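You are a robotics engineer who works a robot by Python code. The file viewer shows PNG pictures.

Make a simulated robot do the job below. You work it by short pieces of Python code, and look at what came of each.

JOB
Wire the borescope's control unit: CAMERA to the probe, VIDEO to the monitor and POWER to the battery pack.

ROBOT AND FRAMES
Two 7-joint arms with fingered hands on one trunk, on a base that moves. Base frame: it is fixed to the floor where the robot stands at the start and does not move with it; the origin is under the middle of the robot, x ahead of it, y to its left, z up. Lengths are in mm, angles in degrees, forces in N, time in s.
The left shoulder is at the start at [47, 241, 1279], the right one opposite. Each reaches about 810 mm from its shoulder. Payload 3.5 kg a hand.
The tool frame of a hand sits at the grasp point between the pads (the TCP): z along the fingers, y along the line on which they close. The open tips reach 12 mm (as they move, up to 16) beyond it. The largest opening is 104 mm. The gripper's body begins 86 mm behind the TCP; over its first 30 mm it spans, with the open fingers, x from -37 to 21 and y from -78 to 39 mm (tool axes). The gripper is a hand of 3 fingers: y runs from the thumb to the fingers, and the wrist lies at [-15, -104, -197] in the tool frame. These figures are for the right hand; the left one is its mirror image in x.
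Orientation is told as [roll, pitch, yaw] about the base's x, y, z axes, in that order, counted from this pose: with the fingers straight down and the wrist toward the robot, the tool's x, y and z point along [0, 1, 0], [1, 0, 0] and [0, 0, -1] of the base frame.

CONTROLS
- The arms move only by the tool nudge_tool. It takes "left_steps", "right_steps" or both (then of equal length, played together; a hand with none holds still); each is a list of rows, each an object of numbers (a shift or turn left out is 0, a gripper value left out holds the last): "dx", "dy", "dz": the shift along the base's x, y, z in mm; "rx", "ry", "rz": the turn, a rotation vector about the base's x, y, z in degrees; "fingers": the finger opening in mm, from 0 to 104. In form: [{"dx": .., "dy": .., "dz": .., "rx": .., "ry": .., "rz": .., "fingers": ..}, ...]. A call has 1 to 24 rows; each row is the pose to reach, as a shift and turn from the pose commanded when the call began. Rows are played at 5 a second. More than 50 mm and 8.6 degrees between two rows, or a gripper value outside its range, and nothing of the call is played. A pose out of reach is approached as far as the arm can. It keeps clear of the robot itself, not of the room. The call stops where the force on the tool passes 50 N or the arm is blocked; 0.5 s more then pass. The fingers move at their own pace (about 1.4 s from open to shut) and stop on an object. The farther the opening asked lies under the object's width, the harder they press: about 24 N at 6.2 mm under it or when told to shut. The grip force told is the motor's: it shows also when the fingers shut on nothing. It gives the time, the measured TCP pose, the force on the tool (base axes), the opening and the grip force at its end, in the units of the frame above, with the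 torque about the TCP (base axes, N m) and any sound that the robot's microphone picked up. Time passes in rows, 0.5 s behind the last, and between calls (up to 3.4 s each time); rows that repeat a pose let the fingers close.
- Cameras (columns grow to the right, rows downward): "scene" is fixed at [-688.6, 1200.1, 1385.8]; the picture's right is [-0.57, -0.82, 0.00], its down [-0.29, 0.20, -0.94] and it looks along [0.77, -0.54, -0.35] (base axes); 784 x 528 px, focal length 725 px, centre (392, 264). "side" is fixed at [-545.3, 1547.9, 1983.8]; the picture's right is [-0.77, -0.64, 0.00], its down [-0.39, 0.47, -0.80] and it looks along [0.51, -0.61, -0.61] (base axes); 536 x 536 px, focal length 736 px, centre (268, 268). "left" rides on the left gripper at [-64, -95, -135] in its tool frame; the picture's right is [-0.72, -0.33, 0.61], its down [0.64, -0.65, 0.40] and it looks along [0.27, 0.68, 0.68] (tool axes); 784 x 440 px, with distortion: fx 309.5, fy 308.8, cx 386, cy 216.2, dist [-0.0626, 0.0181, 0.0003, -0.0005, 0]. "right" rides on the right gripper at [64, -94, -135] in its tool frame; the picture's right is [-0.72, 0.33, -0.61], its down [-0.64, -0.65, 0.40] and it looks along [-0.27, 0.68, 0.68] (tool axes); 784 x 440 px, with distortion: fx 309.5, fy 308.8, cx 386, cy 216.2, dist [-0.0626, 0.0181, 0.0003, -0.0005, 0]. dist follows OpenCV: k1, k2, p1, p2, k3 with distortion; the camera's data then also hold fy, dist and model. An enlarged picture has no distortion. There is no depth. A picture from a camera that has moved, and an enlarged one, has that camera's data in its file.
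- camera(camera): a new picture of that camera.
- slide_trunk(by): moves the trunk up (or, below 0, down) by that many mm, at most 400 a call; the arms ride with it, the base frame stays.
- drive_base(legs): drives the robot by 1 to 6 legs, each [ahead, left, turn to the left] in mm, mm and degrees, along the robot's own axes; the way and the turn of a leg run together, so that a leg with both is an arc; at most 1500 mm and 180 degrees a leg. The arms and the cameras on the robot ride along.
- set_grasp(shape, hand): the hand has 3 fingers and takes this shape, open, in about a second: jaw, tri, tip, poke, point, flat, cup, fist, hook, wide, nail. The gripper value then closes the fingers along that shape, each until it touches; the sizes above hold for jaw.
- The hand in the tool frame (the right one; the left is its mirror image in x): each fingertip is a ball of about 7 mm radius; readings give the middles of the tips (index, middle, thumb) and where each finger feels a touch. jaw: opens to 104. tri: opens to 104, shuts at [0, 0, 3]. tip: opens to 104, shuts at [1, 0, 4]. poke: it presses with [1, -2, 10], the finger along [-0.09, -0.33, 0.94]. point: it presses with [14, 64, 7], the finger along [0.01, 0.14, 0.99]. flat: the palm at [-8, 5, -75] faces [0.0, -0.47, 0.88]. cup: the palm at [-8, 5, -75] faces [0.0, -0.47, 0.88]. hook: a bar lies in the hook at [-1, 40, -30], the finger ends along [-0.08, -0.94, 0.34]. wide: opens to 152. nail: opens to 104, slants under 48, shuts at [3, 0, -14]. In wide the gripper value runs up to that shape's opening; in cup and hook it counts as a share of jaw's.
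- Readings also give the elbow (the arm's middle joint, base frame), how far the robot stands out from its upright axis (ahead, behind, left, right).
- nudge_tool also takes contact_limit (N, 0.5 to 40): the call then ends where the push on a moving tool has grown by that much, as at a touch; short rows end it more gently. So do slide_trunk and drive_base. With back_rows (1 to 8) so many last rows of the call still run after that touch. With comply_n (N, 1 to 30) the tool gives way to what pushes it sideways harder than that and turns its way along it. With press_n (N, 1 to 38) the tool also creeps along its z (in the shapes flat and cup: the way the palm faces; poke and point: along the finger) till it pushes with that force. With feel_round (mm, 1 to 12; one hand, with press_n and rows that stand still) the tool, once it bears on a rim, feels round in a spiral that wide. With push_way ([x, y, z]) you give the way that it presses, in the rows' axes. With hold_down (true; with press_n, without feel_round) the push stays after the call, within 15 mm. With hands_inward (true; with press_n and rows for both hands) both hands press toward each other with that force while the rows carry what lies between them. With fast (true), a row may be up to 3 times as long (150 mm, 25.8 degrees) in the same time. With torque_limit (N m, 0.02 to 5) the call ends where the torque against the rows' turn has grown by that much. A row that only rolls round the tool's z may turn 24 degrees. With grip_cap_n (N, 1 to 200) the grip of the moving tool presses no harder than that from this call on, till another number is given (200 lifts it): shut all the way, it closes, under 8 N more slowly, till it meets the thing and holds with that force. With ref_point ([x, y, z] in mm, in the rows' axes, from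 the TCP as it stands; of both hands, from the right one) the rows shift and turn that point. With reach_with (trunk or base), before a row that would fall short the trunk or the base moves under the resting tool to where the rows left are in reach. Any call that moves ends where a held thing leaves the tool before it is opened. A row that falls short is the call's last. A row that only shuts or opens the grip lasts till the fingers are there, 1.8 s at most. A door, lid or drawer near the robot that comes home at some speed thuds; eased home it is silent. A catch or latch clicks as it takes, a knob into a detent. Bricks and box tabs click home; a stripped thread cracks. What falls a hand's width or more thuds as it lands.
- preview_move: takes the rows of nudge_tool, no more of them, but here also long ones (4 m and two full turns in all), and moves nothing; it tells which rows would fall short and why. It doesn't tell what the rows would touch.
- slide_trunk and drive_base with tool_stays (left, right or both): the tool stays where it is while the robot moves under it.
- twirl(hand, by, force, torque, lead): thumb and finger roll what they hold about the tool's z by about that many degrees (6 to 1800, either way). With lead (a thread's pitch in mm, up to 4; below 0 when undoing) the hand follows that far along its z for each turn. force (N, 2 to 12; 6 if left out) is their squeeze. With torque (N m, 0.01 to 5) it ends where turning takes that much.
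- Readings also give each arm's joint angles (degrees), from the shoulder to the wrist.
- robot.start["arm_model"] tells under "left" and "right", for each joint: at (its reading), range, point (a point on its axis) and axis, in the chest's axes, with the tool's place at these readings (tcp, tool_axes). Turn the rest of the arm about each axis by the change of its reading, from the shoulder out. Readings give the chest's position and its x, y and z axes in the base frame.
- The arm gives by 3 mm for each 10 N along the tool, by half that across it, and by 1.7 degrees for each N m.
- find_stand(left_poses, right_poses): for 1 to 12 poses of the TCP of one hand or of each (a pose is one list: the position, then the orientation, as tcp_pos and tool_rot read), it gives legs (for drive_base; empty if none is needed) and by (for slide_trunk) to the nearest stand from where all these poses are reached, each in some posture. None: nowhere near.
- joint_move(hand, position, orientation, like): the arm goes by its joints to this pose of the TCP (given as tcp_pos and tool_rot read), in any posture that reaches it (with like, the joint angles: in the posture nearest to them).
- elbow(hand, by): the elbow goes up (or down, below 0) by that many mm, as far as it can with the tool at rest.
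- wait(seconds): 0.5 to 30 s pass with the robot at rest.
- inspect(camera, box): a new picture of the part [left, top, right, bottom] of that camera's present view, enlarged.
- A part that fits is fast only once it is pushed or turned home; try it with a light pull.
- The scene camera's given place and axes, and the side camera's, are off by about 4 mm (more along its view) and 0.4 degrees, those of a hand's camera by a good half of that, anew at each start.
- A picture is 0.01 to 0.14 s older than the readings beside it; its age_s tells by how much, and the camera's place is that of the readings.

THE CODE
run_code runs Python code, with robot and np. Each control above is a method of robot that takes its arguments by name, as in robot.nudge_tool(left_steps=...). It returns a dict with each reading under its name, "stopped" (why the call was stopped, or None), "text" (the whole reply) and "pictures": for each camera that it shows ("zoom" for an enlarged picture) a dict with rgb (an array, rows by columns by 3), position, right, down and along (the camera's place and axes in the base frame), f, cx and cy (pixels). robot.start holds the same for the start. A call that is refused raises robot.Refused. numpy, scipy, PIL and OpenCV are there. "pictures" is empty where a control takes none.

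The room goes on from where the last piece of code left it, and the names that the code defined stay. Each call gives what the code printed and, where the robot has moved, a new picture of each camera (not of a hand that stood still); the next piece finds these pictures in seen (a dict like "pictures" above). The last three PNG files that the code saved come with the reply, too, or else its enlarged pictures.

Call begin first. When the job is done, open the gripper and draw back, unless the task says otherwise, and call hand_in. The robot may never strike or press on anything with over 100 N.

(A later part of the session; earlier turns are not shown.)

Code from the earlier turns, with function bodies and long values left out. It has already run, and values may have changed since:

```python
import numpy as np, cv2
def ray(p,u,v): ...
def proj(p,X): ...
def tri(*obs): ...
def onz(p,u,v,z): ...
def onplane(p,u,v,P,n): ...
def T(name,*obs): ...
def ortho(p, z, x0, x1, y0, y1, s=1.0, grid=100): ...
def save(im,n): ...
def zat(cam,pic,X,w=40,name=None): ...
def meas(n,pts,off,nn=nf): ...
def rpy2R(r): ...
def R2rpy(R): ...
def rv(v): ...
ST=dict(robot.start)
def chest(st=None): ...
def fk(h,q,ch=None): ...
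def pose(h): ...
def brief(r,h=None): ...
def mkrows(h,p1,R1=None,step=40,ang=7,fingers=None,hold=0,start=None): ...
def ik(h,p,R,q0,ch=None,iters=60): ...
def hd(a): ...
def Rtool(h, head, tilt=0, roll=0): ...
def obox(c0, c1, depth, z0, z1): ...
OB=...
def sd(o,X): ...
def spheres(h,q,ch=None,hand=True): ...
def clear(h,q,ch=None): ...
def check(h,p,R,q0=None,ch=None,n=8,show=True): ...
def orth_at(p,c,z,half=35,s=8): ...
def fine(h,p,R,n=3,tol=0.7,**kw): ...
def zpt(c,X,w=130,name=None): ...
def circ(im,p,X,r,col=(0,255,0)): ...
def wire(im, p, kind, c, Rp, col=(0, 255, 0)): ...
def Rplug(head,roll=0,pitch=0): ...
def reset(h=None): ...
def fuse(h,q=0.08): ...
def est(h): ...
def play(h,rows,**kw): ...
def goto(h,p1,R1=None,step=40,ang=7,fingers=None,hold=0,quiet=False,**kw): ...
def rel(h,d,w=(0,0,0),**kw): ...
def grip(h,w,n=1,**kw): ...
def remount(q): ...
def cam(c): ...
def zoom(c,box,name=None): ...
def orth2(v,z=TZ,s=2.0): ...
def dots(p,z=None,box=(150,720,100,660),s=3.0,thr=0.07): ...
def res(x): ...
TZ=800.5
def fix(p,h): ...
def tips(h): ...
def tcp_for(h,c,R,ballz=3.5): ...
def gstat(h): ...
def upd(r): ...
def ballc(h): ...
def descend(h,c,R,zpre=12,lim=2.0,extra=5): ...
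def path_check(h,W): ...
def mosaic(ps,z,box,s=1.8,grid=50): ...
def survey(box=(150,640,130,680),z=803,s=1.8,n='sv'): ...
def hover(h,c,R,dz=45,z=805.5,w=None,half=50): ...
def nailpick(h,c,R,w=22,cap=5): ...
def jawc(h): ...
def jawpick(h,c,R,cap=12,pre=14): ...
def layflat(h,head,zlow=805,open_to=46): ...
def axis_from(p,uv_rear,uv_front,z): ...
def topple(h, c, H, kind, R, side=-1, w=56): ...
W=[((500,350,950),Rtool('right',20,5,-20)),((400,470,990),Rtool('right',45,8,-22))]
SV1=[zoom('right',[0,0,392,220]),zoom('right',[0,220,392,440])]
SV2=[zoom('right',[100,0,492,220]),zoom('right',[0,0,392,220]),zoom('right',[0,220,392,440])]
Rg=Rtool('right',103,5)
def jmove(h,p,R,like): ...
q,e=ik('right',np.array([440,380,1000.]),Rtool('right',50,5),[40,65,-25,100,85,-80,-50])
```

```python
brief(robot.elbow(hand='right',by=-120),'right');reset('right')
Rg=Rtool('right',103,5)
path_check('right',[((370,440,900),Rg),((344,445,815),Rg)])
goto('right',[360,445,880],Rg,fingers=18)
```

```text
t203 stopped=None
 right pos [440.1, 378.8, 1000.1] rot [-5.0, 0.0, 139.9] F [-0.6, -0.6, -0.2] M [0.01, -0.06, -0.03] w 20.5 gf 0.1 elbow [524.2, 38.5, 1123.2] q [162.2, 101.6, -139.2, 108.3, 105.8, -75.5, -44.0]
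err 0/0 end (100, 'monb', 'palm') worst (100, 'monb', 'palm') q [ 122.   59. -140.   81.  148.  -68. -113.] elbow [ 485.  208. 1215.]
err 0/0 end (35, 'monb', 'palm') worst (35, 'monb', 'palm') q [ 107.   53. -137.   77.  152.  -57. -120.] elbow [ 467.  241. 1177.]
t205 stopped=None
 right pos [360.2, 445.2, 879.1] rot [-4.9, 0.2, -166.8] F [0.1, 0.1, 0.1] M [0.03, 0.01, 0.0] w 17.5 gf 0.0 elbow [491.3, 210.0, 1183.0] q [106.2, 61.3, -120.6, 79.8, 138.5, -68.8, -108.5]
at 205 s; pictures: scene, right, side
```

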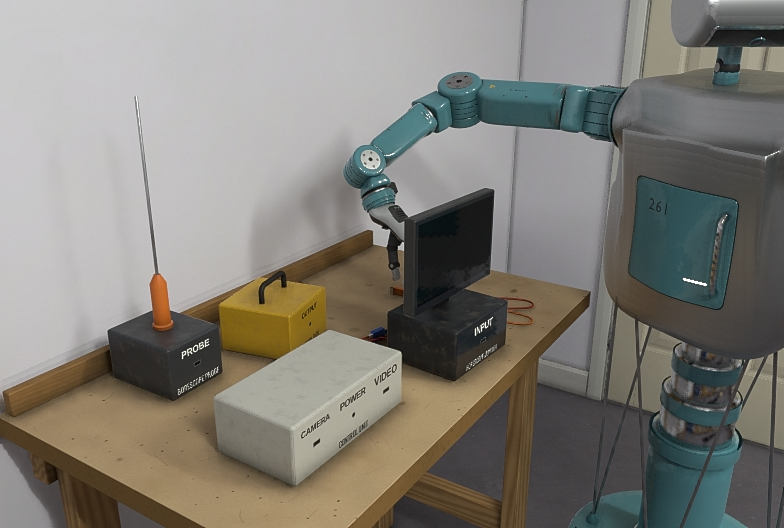

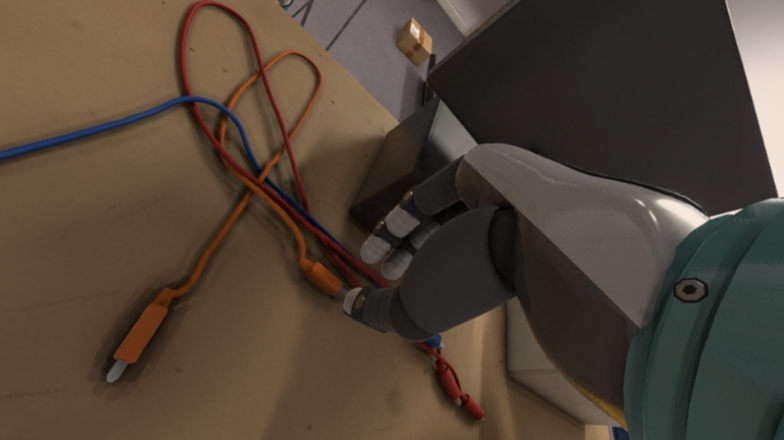

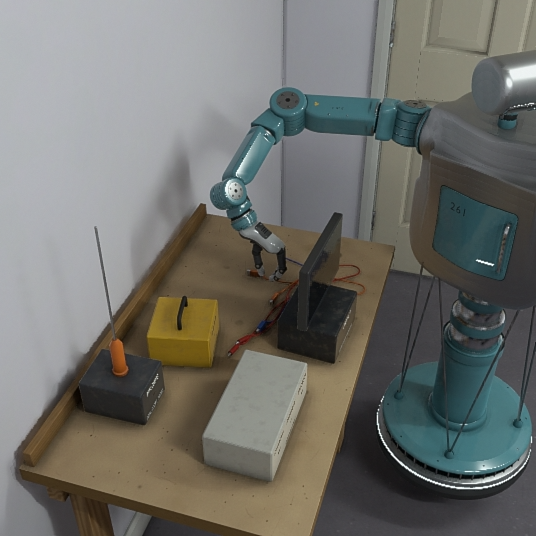

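```python
brief(robot.elbow(hand='right',by=-130),'right');reset('right')
jawpick('right',(344.5,445,812.5),Rg)
W=[((400,420,870),Rtool('right',65,5)),((460,350,860),Rtool('right',18,5)),((478,338,835),Rtool('right',10,5))]
path_check('right',W)
for p,R in W:goto('right',p,R,step=15,ang=6,quiet=True)
gstat('right');print(ST['right_joint angles'])
```

```text
t208 stopped=None
 right pos [360.4, 445.3, 879.5] rot [-4.9, 0.2, -166.8] F [-0.3, 0.5, 0.2] M [-0.04, -0.01, -0.01] w 17.5 gf 0.1 elbow [475.9, 186.0, 1054.3] q [53.2, 56.0, -37.4, 80.5, 101.9, -95.1, -92.8]
at [-0.8  1.6  0. ]
 grip w 5.2 gf 12.0 tips [[7.3, 9.2, 4.3], [-10.0, 9.5, 3.3], [-0.1, -9.5, 2.8]] touch [[6.8, 4.3, 3.7], [-10.6, 4.6, 4.0], [0.8, -3.3, 2.5]] F [0.6, 0.0, -0.4]
 grip w 4.8 gf 11.7 tips [[7.3, 9.2, 4.3], [-10.2, 9.6, 3.3], [0.8, -9.1, 3.6]] touch [[7.7, 4.7, 4.2], [-9.7, 5.3, 3.3], [1.5, -3.8, 3.3]] F [0.1, 0.1, -0.9]
err 0/0 end (104, 'monb', 'palm') worst (52, 'monb', 'palm') q [ 30.  75. -28.  98. 106. -62. -65.] elbow [ 518.   96. 1095.]
err 0/0 end (114, 'table', 'palm') worst (110, 'monb', 'palm') q [ -7. 120. -36. 119. 115.   6. -23.] elbow [ 500.  100. 1294.]
err 0/0 end (89, 'table', 'palm') worst (89, 'table', 'palm') q [-17. 122. -36. 118. 124.  17. -24.] elbow [ 496.  127. 1291.]
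 grip w 4.4 gf 12.2 tips [[4.7, 8.6, 3.7], [-10.3, 9.1, 2.8], [0.8, -9.1, 3.6]] touch [[5.6, 4.4, 4.4], [-10.3, 5.3, 2.8], [1.1, -3.6, 3.1]] F [-0.4, 0.3, 0.2]
[-15.7, 121.1, -36.5, 118.0, 125.5, 16.3, -26.3]
at 220 s; pictures: scene, right, side
```

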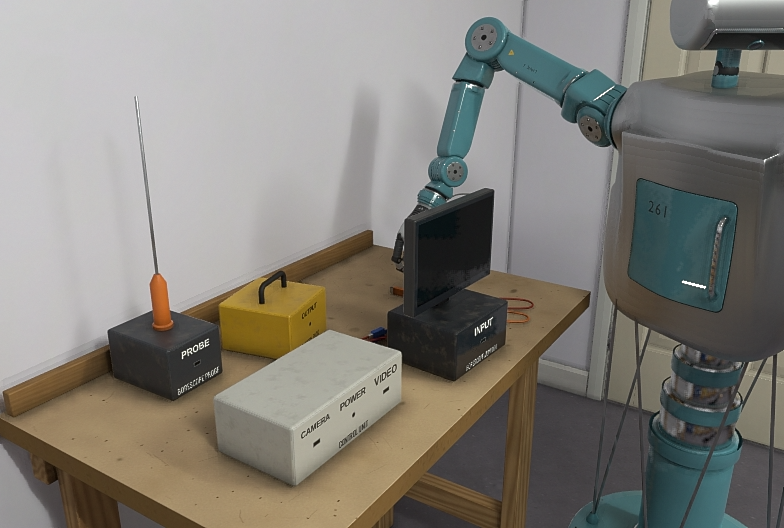

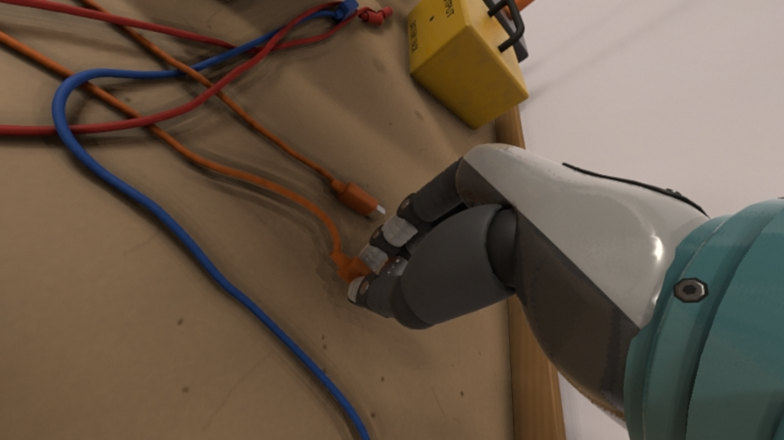

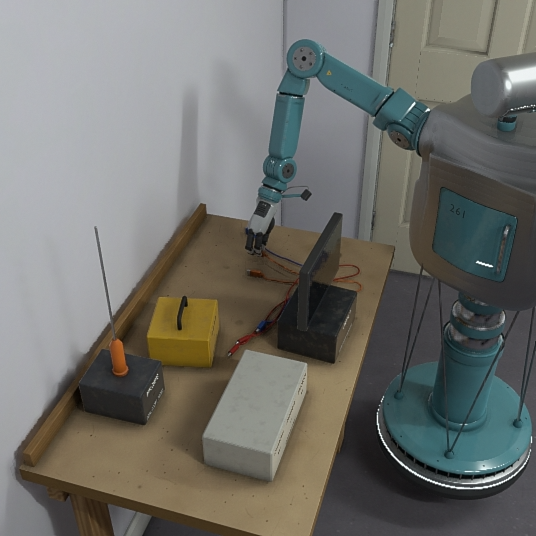

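```python
goto('right',[505,368,830],Rtool('right',18,5),step=10,quiet=True)
goto('right',[505,368,808],None,step=2.5,contact_limit=2)
grip('right',22,4)
rel('right',[0,0,35],step=8,quiet=True)
E3=zpt('right',[505,368,810],170);save(orth_at(E3,(500,368),816.5,45,7),'hv')
```

```text
t223 stopped=stopped in row 8 (right hand): the force on the tool changed by as much as was asked; the commanded pose now lies on the row's line, as far along as the tool got
 right pos [505.2, 368.9, 816.4] rot [-4.9, -0.1, 107.8] F [-0.1, 0.1, 1.3] M [0.0, 0.03, 0.02] w 4.0 gf 11.6 elbow [524.2, 59.9, 1206.2] q [9.4, 99.7, -42.2, 103.4, 110.3, -10.7, -31.8]
 right_touch: [[5.0, 3.9, 4.0], [-11.3, 3.8, 4.0], [0.0, -5.1, 3.7]]
at 227 s; pictures: scene, right, side, hv.png
```

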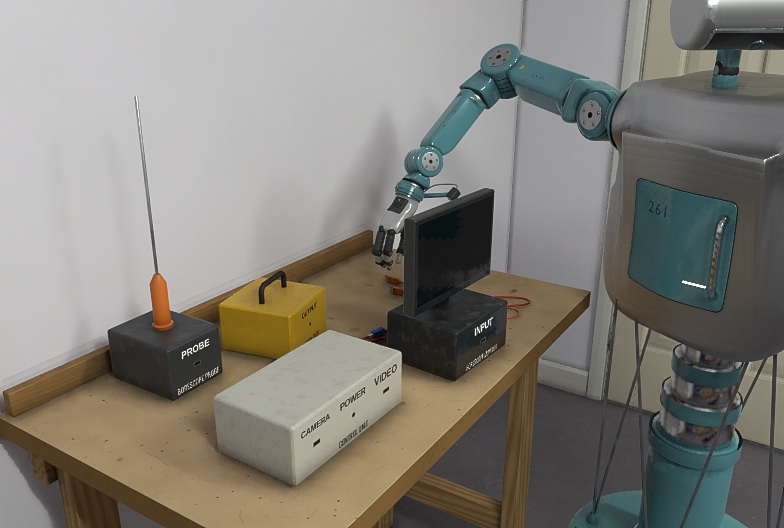

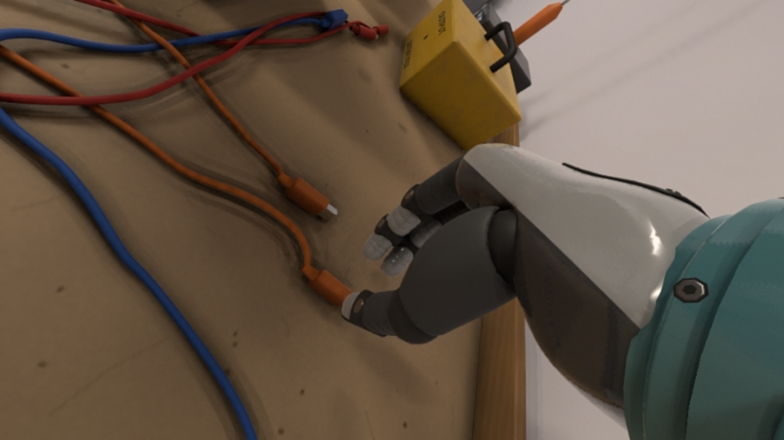

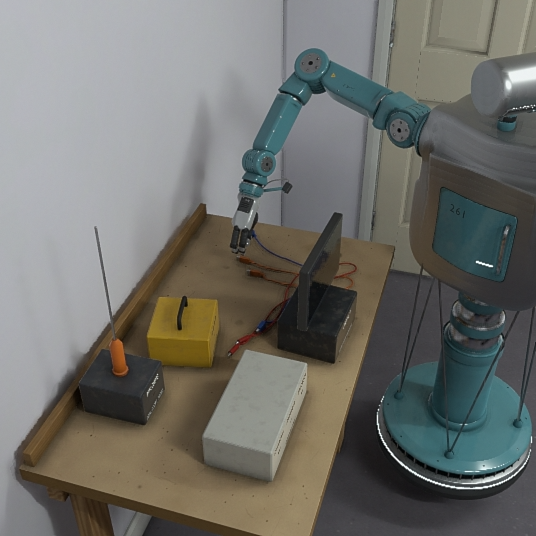

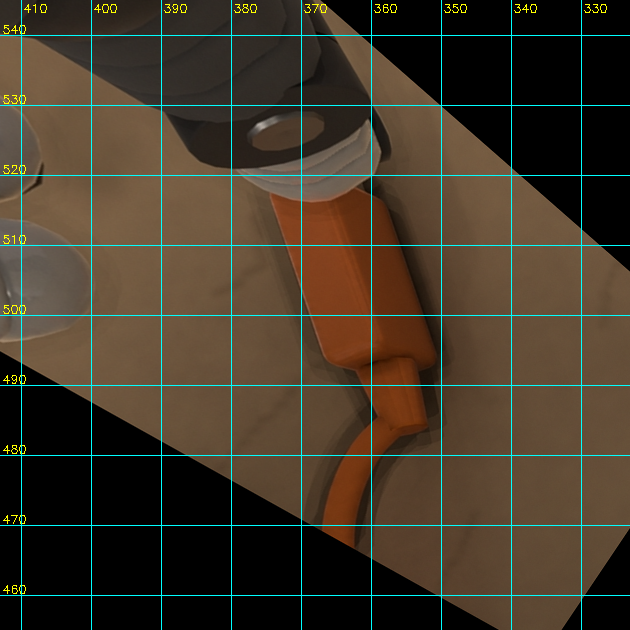

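```python
Rg=Rtool('right',18.5,0,-10)
pts=topple('right',(506,366.6),18.5,'o',Rg,w=50)
rel('right',[0,0,30],step=6,quiet=True)
E4=zpt('right',[510,355,805],170);save(E4['rgb'],'e4')
goto('right',[480,440,900],Rtool('right',50,10,-10),quiet=True);print(ST['right_joint angles'],ST['right_elbow'])
upd(robot.set_grasp(shape='nail',hand='right'));grip('right',22,2)
goto('right',[400,520,900],Rtool('right',70,15,-5),quiet=True);print(ST['right_joint angles'],ST['right_elbow'])
```

```text
err 0/0 end (105, 'table', 'palm') worst (105, 'table', 'palm') q [ 10. 104. -35. 103. 113. -29. -28.] elbow [ 524.   63. 1226.]
off [0.  1.  0.2]
None
 grip w 47.7 gf 0.0 tips [[5.3, 31.9, 4.0], [-11.3, 31.8, 4.0], [0.3, -32.1, 3.5]] touch [[9.8, 33.6, 12.1], [-6.4, 31.3, 13.1], None] F [-0.7, 0.6, 3.8]
[29.5, 72.3, -16.0, 93.3, 87.8, -71.4, -51.4] [511.6, 99.3, 1087.9]
[49.0, 53.8, -25.2, 83.1, 83.2, -80.0, -69.1] [466.9, 185.4, 1045.3]
at 241 s; pictures: scene, right, side, e4.png
```

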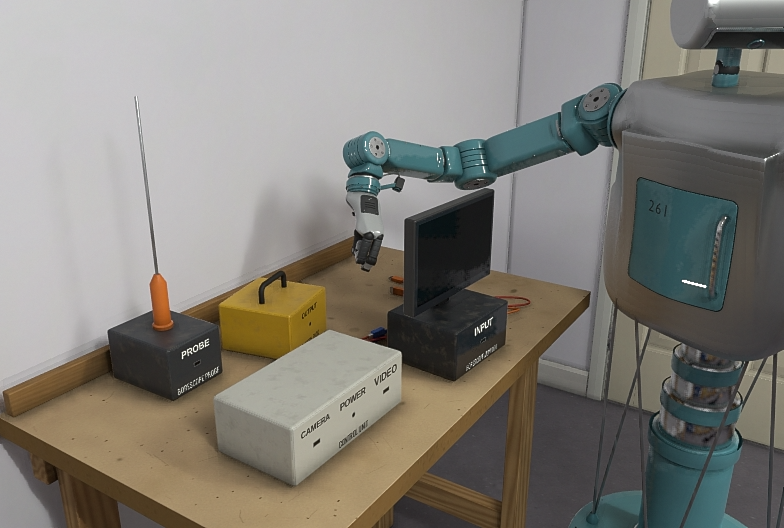

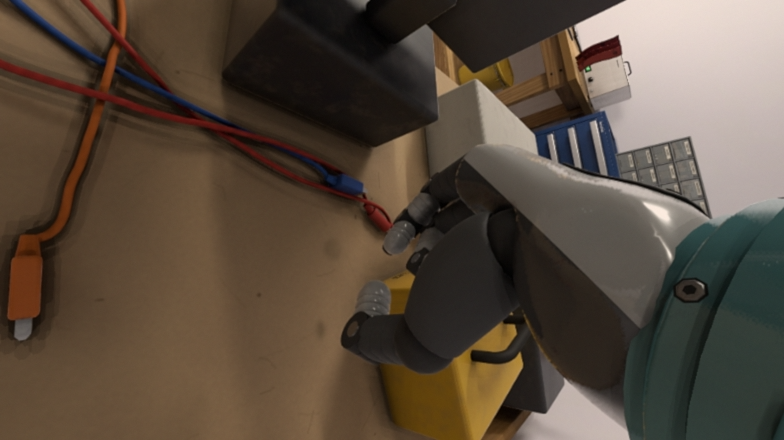

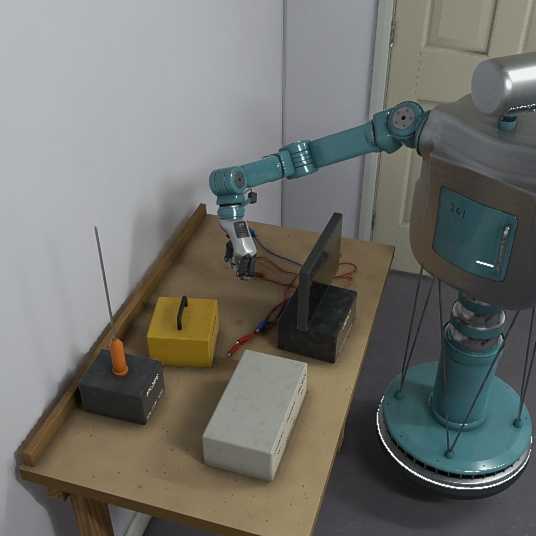

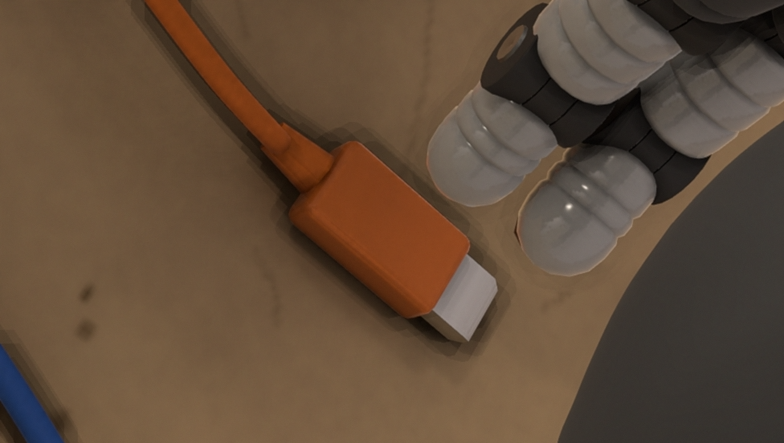

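```python
Rg=Rtool('right',78,20,-10)
H1=hover('right',(308,605),Rg,z=806,dz=60,half=65)
G1=zoom('side',[215,305,285,375])
```

```text
err 0/0 end (47, 'monb', 'palm') worst (47, 'monb', 'palm') q [ 61.  34. -37.  66.  69. -74. -78.] elbow [ 393.  268. 1029.]
at 242 s; pictures: scene, right, side, hv.png, hv2.png
```

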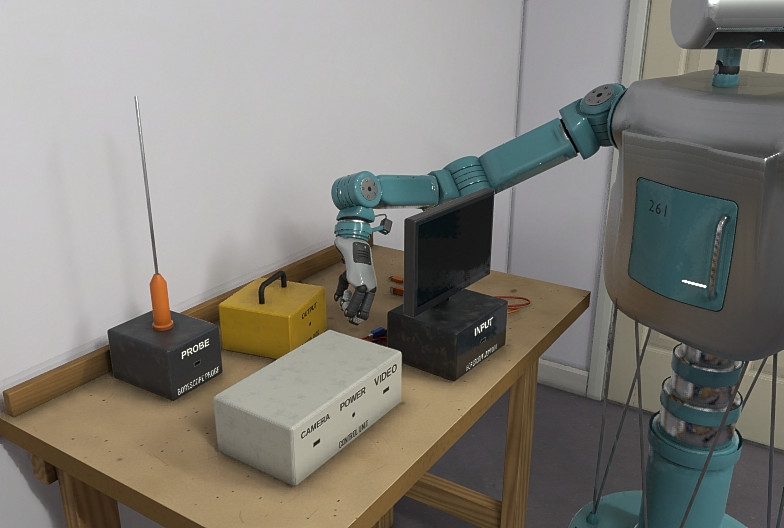

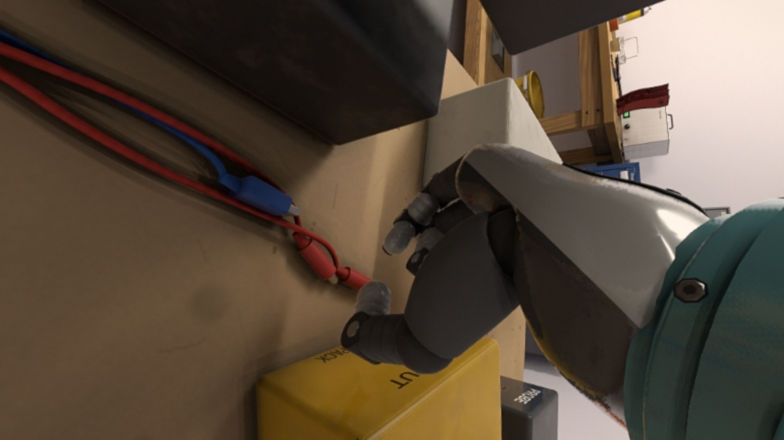

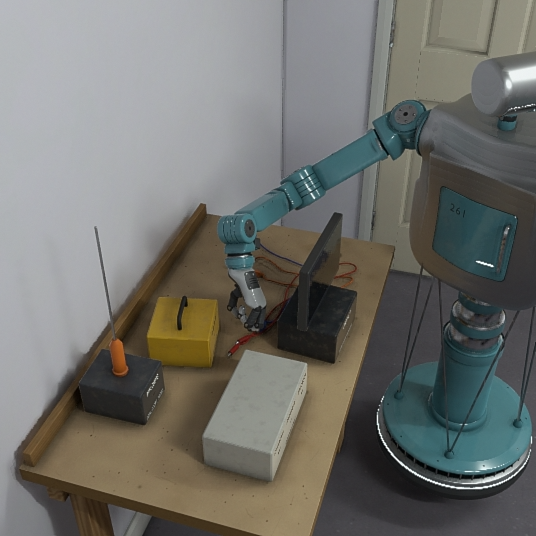

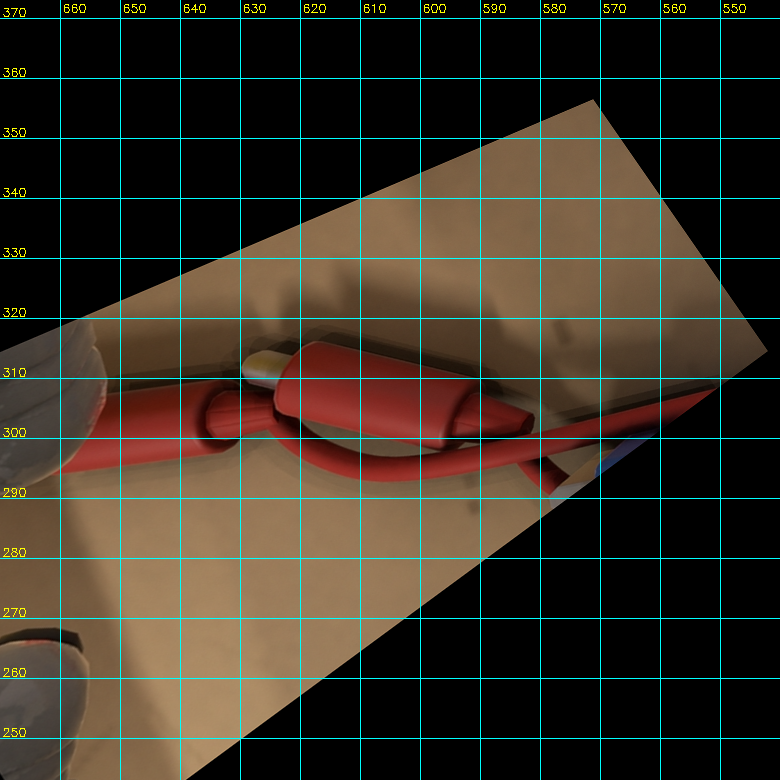

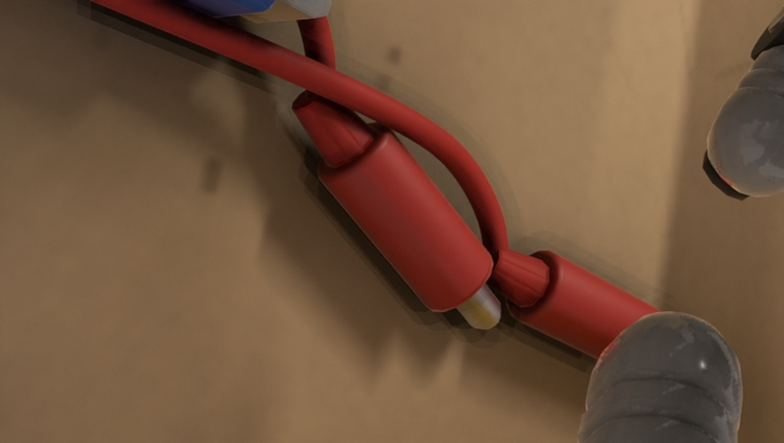

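```python
Rg=Rtool('right',72,20,-3)
t=np.array([302,647,808.])-Rg@ballc('right')
check('right',t,Rg)
def handpts(h,p,R,w=22):
    s=-1 if h=='left' else 1
    L=[((3,-w/2-20,-22),10),((3,-w/2-32,-48),11),((8,-48,-70),17),((8,-45,-95),20),((3,w/2+22,-22),9),((4,38,-48),9),((-11,36,-48),9),((4,28,-85),11),((-11,28,-85),11)]
    X=np.array([p+R@(np.array(a_)*[s,1,1]) for a_,_ in L]);rr=np.array([r_ for _,r_ in L])
    return {n:round(float((sd(o,X)-rr).min())) for n,o in OB.items() if (sd(o,X)-rr).min()<40}
print(handpts('right',t,Rg))
goto('right',t+[0,0,50],Rg,quiet=True,fingers=24)
H1=zpt('right',[302,647,806],200);save(orth_at(H1,(310,640),806,60,6),'hv')
print('bat corner',onz(seen['right'],258,378,TZ), onz(fix(seen['right'],'right'),0,0,0) is None)
```

```text
err 0/0 end (15, 'bat', 'palm') worst (15, 'bat', 'palm') q [ 64.  23. -34.  39.  72. -63. -91.] elbow [ 345.  299. 1030.]
{'bat': 17, 'table': 6}
bat corner [382.5 608.2 800.5] False
at 243 s; pictures: scene, right, side, hv.png
```

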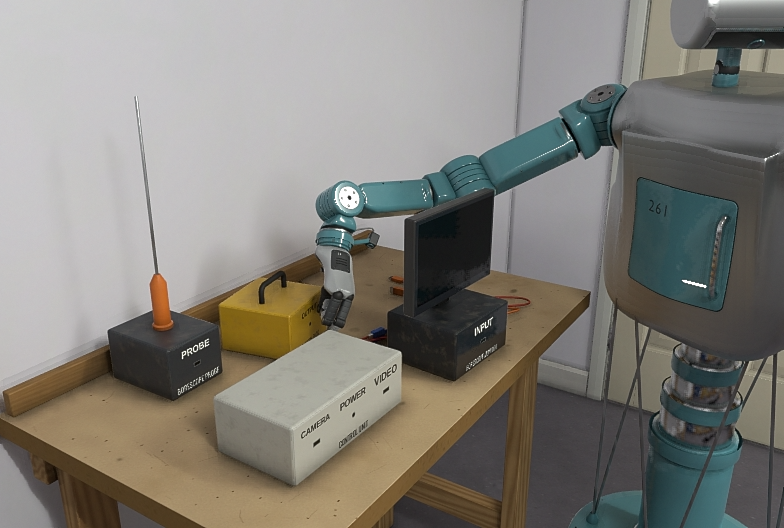

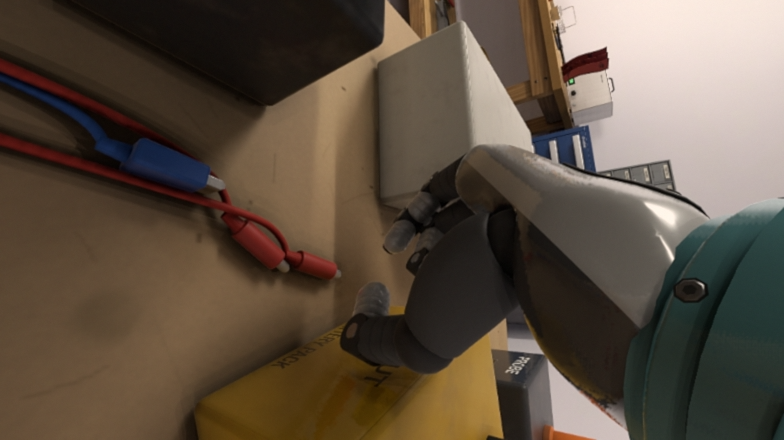

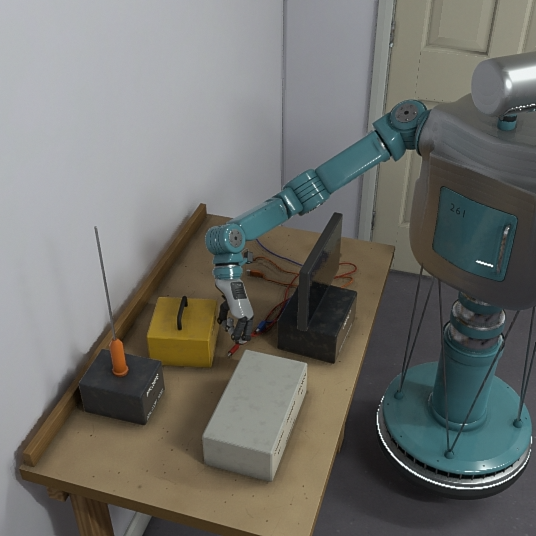

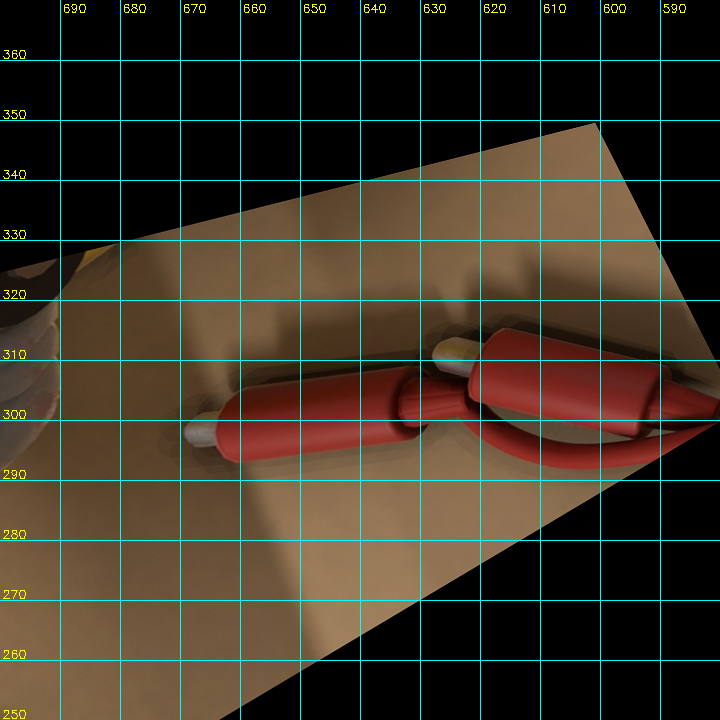

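```python
Rg=Rtool('right',78,20,-2)
print(handpts('right',np.array([301,646,808.])-Rg@ballc('right'),Rg))
nailpick('right',(301,646),Rg,w=22)
E3=zpt('right',pose('right')[0],200)
```

```text
{'bat': 14, 'table': 6}
descend stopped: True tips [[283.4, 650.0, 807.3], [321.6, 641.8, 810.2]] mid [302.5 645.9 808.8] F [1.4, -0.8, 1.6]
 grip w 8.8 gf 5.0 tips [[2.9, 9.6, -14.5], [-9.7, -3.1, -56.3], [3.4, -13.5, -16.1]] touch [[3.2, 9.5, -8.8], None, [3.9, -7.2, -15.5]] F [-0.5, -0.4, 2.9]
 grip w 7.8 gf 3.5 tips [[2.9, 9.6, -14.5], [-8.9, -2.3, -53.8], [2.1, -13.1, -15.4]] touch [[1.1, 5.0, -11.5], None, [3.1, -6.8, -13.9]] F [-0.9, -0.4, -0.5]
at 251 s; pictures: scene, right, side, 344_zoom.png
```

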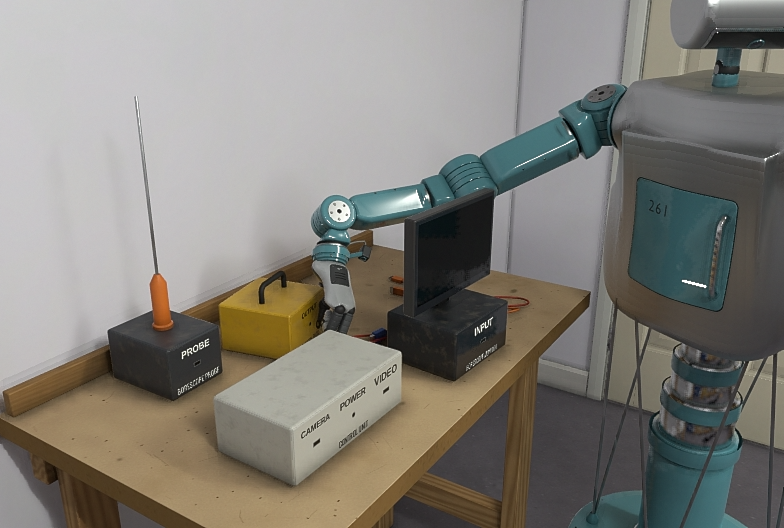

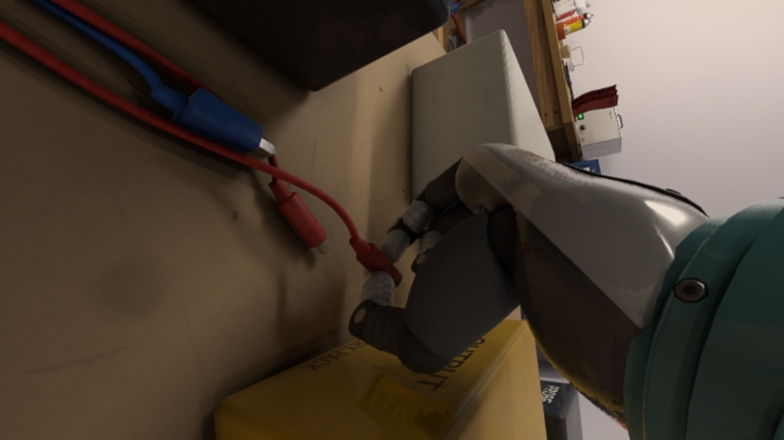

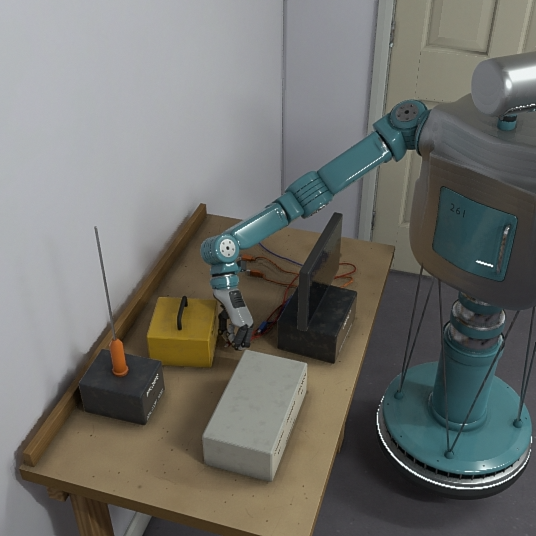

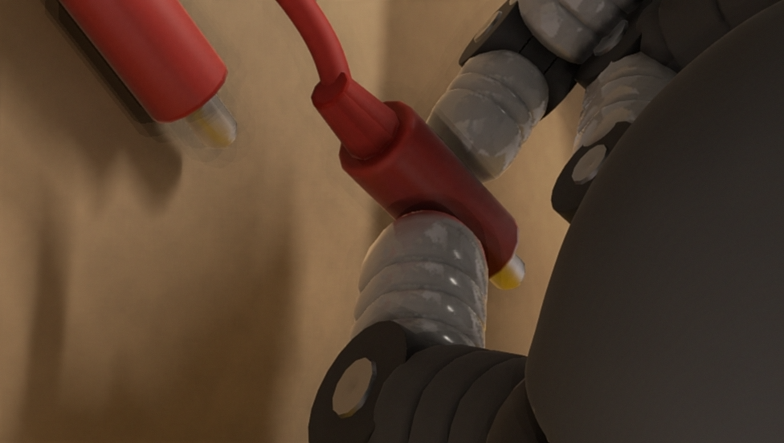

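```python
def setdown(h,xy,R,zpre=828,w=22,up=40):
    goto(h,[xy[0],xy[1],zpre],R,step=12,quiet=True)
    goto(h,[xy[0],xy[1],790],None,step=3,contact_limit=2,quiet=True)
    grip(h,w,3);rel(h,[0,0,up],step=10,quiet=True)
W=[((305,630,890),Rtool('right',75,20)),((400,560,900),Rtool('right',55,20)),((480,545,850),Rtool('right',45,18))]
path_check('right',W)
for p,R in W:goto('right',p,R,step=18,ang=5,quiet=True)
gstat('right')
setdown('right',(488,548),Rtool('right',45,18),zpre=815)
goto('right',[400,560,900],Rtool('right',65,20),quiet=True)
Rg=Rtool('right',76,20)
H1=hover('right',(307,605),Rg,z=806,dz=50,half=60)
```

```text
err 0/0 end (78, 'bat', 'palm') worst (29, 'bat', 'palm') q [ 62.  32. -30.  62.  74. -75. -79.] elbow [ 389.  275. 1036.]
err 0/0 end (83, 'bat', 'palm') worst (72, 'bat', 'palm') q [ 45.  50. -21.  85.  73. -69. -56.] elbow [ 460.  184. 1026.]
err 0/0 end (87, 'bat', 'palm') worst (76, 'bat', 'palm') q [ 39.  53. -17.  74.  75. -62. -61.] elbow [ 467.  164. 1022.]
 grip w 8.1 gf 2.8 tips [[2.9, 9.6, -14.5], [-8.9, -2.3, -53.8], [2.1, -13.1, -15.4]] touch [[2.5, 4.5, -11.6], None, [2.6, -6.7, -14.7]] F [0.3, 0.5, -0.2]
t259 stopped=stopped in row 9 (right hand): the force on the tool changed by as much as was asked; the commanded pose now lies on the row's line, as far along as the tool got
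 right pos [488.1, 549.1, 795.8] rot [-18.0, 0.0, 135.0] F [0.1, 0.6, 0.9] M [0.0, 0.03, 0.01] w 8.2 gf 2.4 elbow [451.6, 173.6, 1003.7] q [38.9, 47.3, -16.7, 64.2, 74.7, -58.3, -70.3]
 right_touch: [[2.8, 4.8, -10.9], None, [3.5, -6.7, -13.6]]
err 0/0 end (51, 'monb', 'palm') worst (51, 'monb', 'palm') q [ 56.  33. -28.  63.  75. -72. -83.] elbow [ 391.  256. 1011.]
at 264 s; pictures: scene, right, side, hv.png, hv2.png
```

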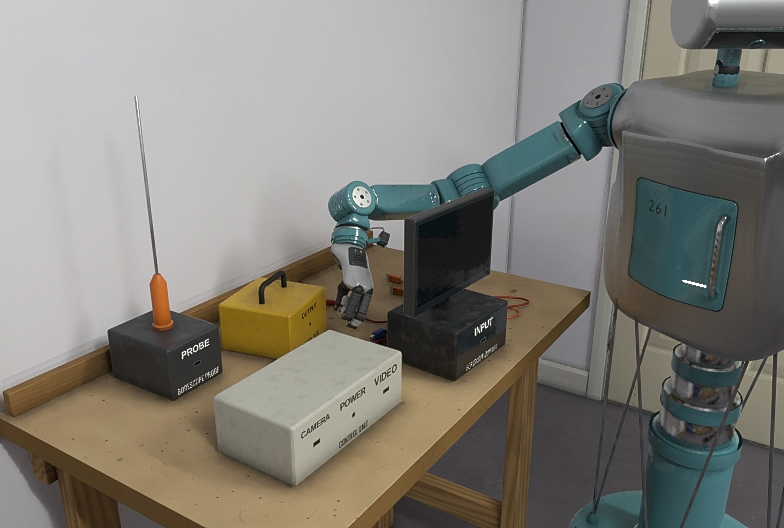

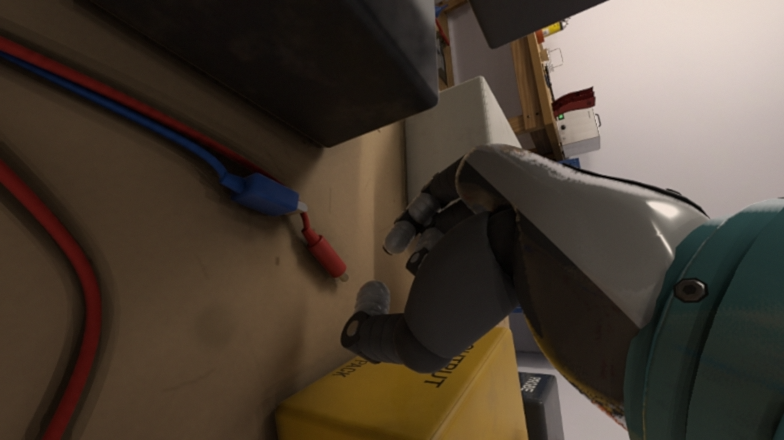

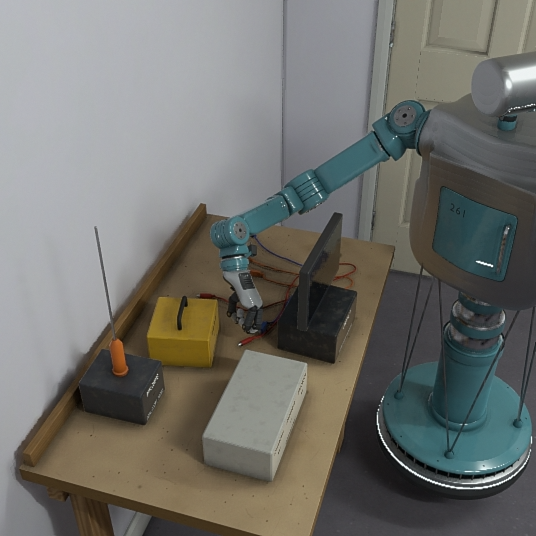

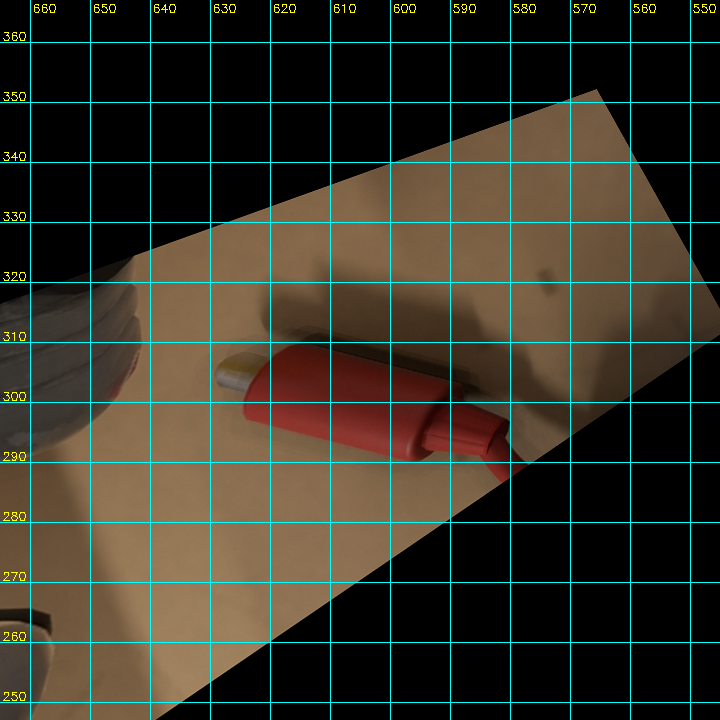

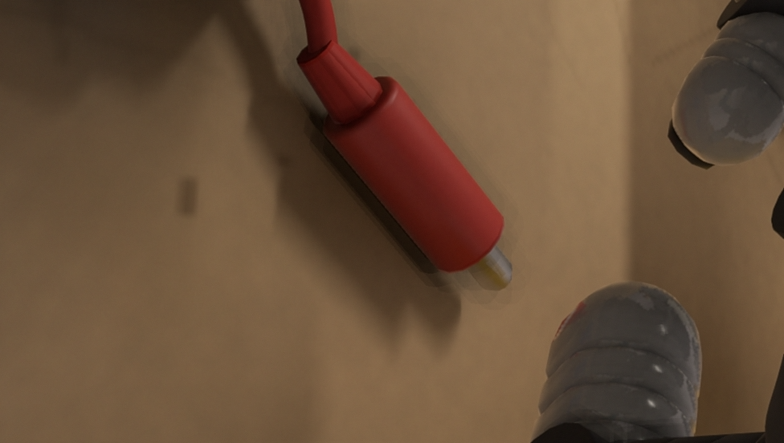

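```python
nailpick('right',(300,606),Rg,w=22)
W=[((295,600,890),Rtool('right',75,20)),((400,520,960),Rtool('right',55,20)),((540,380,950),Rtool('right',25,18)),((635,322,880),Rtool('right',2,18))]
path_check('right',W)
for p,R in W:goto('right',p,R,step=18,ang=5,quiet=True)
gstat('right');print(ST['right_joint angles'],ST['right_elbow'])
G1=zoom('side',[200,190,340,330])
```

```text
descend stopped: True tips [[280.4, 609.2, 808.6], [317.0, 600.2, 809.6]] mid [298.7 604.7 809.1] F [-0.2, -0.1, 0.7]
 grip w 8.2 gf 4.7 tips [[3.1, 10.8, -13.8], [-8.7, -3.0, -55.4], [1.8, -13.3, -16.2]] touch [[3.3, 5.5, -9.4], None, [3.2, -6.8, -14.4]] F [-1.3, -0.4, 3.3]
 grip w 7.7 gf 3.4 tips [[3.1, 10.8, -13.8], [-8.8, -4.7, -53.6], [2.4, -13.4, -14.3]] touch [[2.8, 4.2, -12.5], None, [3.1, -7.0, -14.2]] F [-0.6, -0.6, 0.2]
err 0/0 end (70, 'monb', 'palm') worst (38, 'monb', 'palm') q [ 56.  36. -27.  75.  73. -76. -72.] elbow [ 403.  250. 1017.]
err 0/0 end (155, 'bat', 'palm') worst (82, 'monb', 'palm') q [ 42.  56. -13.  98.  76. -76. -49.] elbow [ 481.  160. 1042.]
err 0/0 end (153, 'wall', 'wrist') worst (153, 'wall', 'wrist') q [-12.  59.  42. 110.  72. -75. -36.] elbow [ 492.   12. 1035.]
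err 0/0 end (89, 'wall', 'palm') worst (89, 'wall', 'palm') q [-17.  49.  48. 102.  58. -68. -32.] elbow [461. -20. 998.]
 grip w 7.6 gf 2.9 tips [[3.1, 10.8, -13.8], [-8.8, -4.7, -53.6], [2.4, -13.4, -14.3]] touch [[2.4, 3.5, -12.0], None, [2.8, -6.9, -12.7]] F [-0.7, 0.3, -1.0]
[-15.1, 47.4, 47.8, 101.8, 56.4, -70.1, -32.8] [460.1, -17.5, 991.3]
at 280 s; pictures: scene, right, side, 368_zoom.png
```

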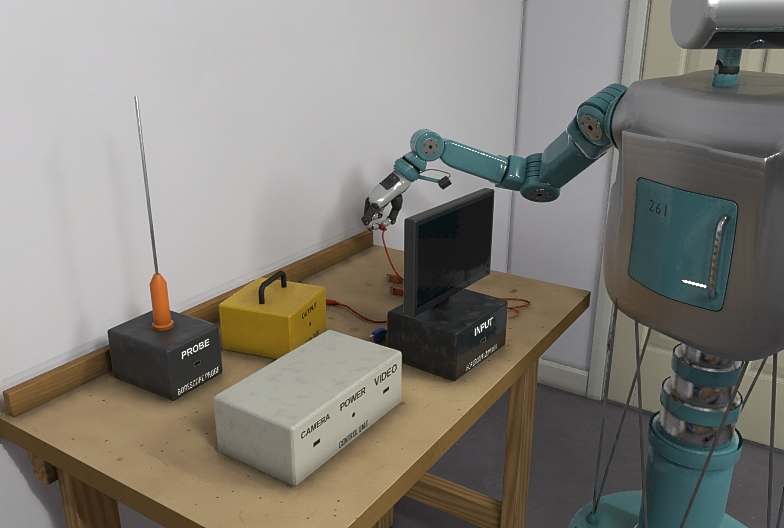

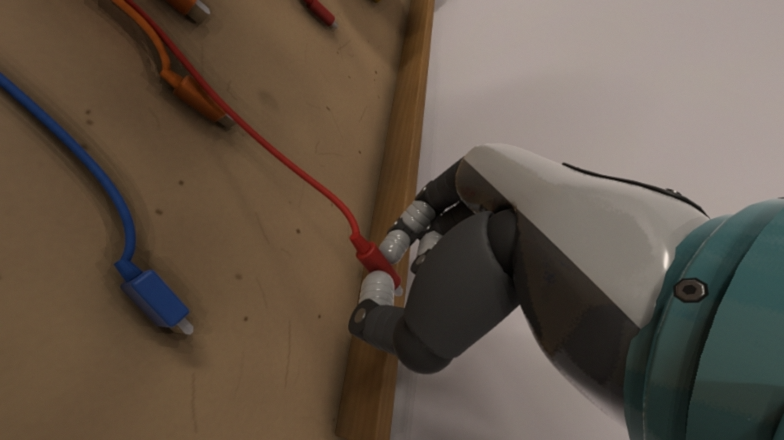

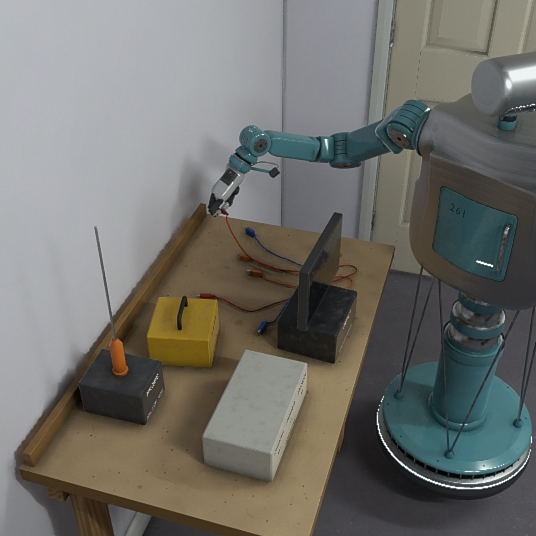

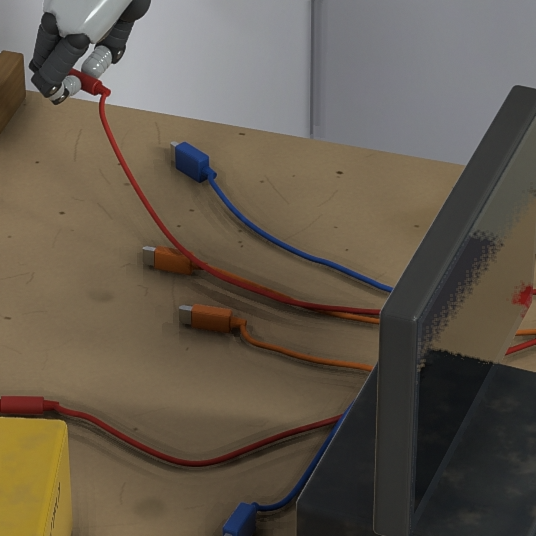

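```python
W=[((640,290,930),Rtool('right',0,18)),((665,300,870),Rtool('right',0,18)),((668,305,815),Rtool('right',0,18))]
path_check('right',W)
for p,R in W[:2]:goto('right',p,R,step=15,ang=5,quiet=True)
setdown('right',(668,305),Rtool('right',0,18),zpre=815)
goto('right',[540,370,950],Rtool('right',25,5,-20),quiet=True);SV1=[zoom('right',[0,0,392,220]),zoom('right',[0,220,392,440])]
goto('right',[400,420,980],Rtool('right',50,8,-20),quiet=True);SV2=[zoom('right',[0,0,392,220]),zoom('right',[0,220,392,440])]
save(mosaic(SV2,803,(150,560,130,640),2.0),'sv');save(mosaic(SV1,803,(250,700,130,560),1.8),'sv1');print(ST['right_joint angles'],ST['right_elbow'])
```

```text
err 0/0 end (96, 'wall', 'palm') worst (90, 'wall', 'palm') q [-19.  48.  59. 107.  60. -78. -32.] elbow [ 461.  -29. 1002.]
err 0/0 end (70, 'wall', 'palm') worst (70, 'wall', 'palm') q [-16.  47.  51.  96.  58. -69. -39.] elbow [455. -20. 991.]
err 0/0 end (53, 'rail', 'palm') worst (53, 'rail', 'palm') q [-14.  44.  45.  90.  57. -61. -43.] elbow [445. -14. 975.]
t288 stopped=stopped in row 9 (right hand): the force on the tool changed by as much as was asked; the commanded pose now lies on the row's line, as far along as the tool got
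 right pos [668.0, 305.3, 796.3] rot [-17.9, 0.0, 90.1] F [0.3, 0.9, 1.2] M [-0.02, 0.02, 0.01] w 7.7 gf 3.3 elbow [439.8, -11.7, 969.6] q [-12.7, 42.8, 43.2, 87.4, 56.6, -58.5, -44.6]
 right_touch: [[1.9, 3.6, -12.6], None, [2.0, -7.0, -13.4]]
[47.8, 63.9, -18.9, 109.5, 78.2, -99.1, -27.7] [499.3, 150.0, 1079.7]
at 293 s; pictures: scene, right, side, sv.png, sv1.png
```

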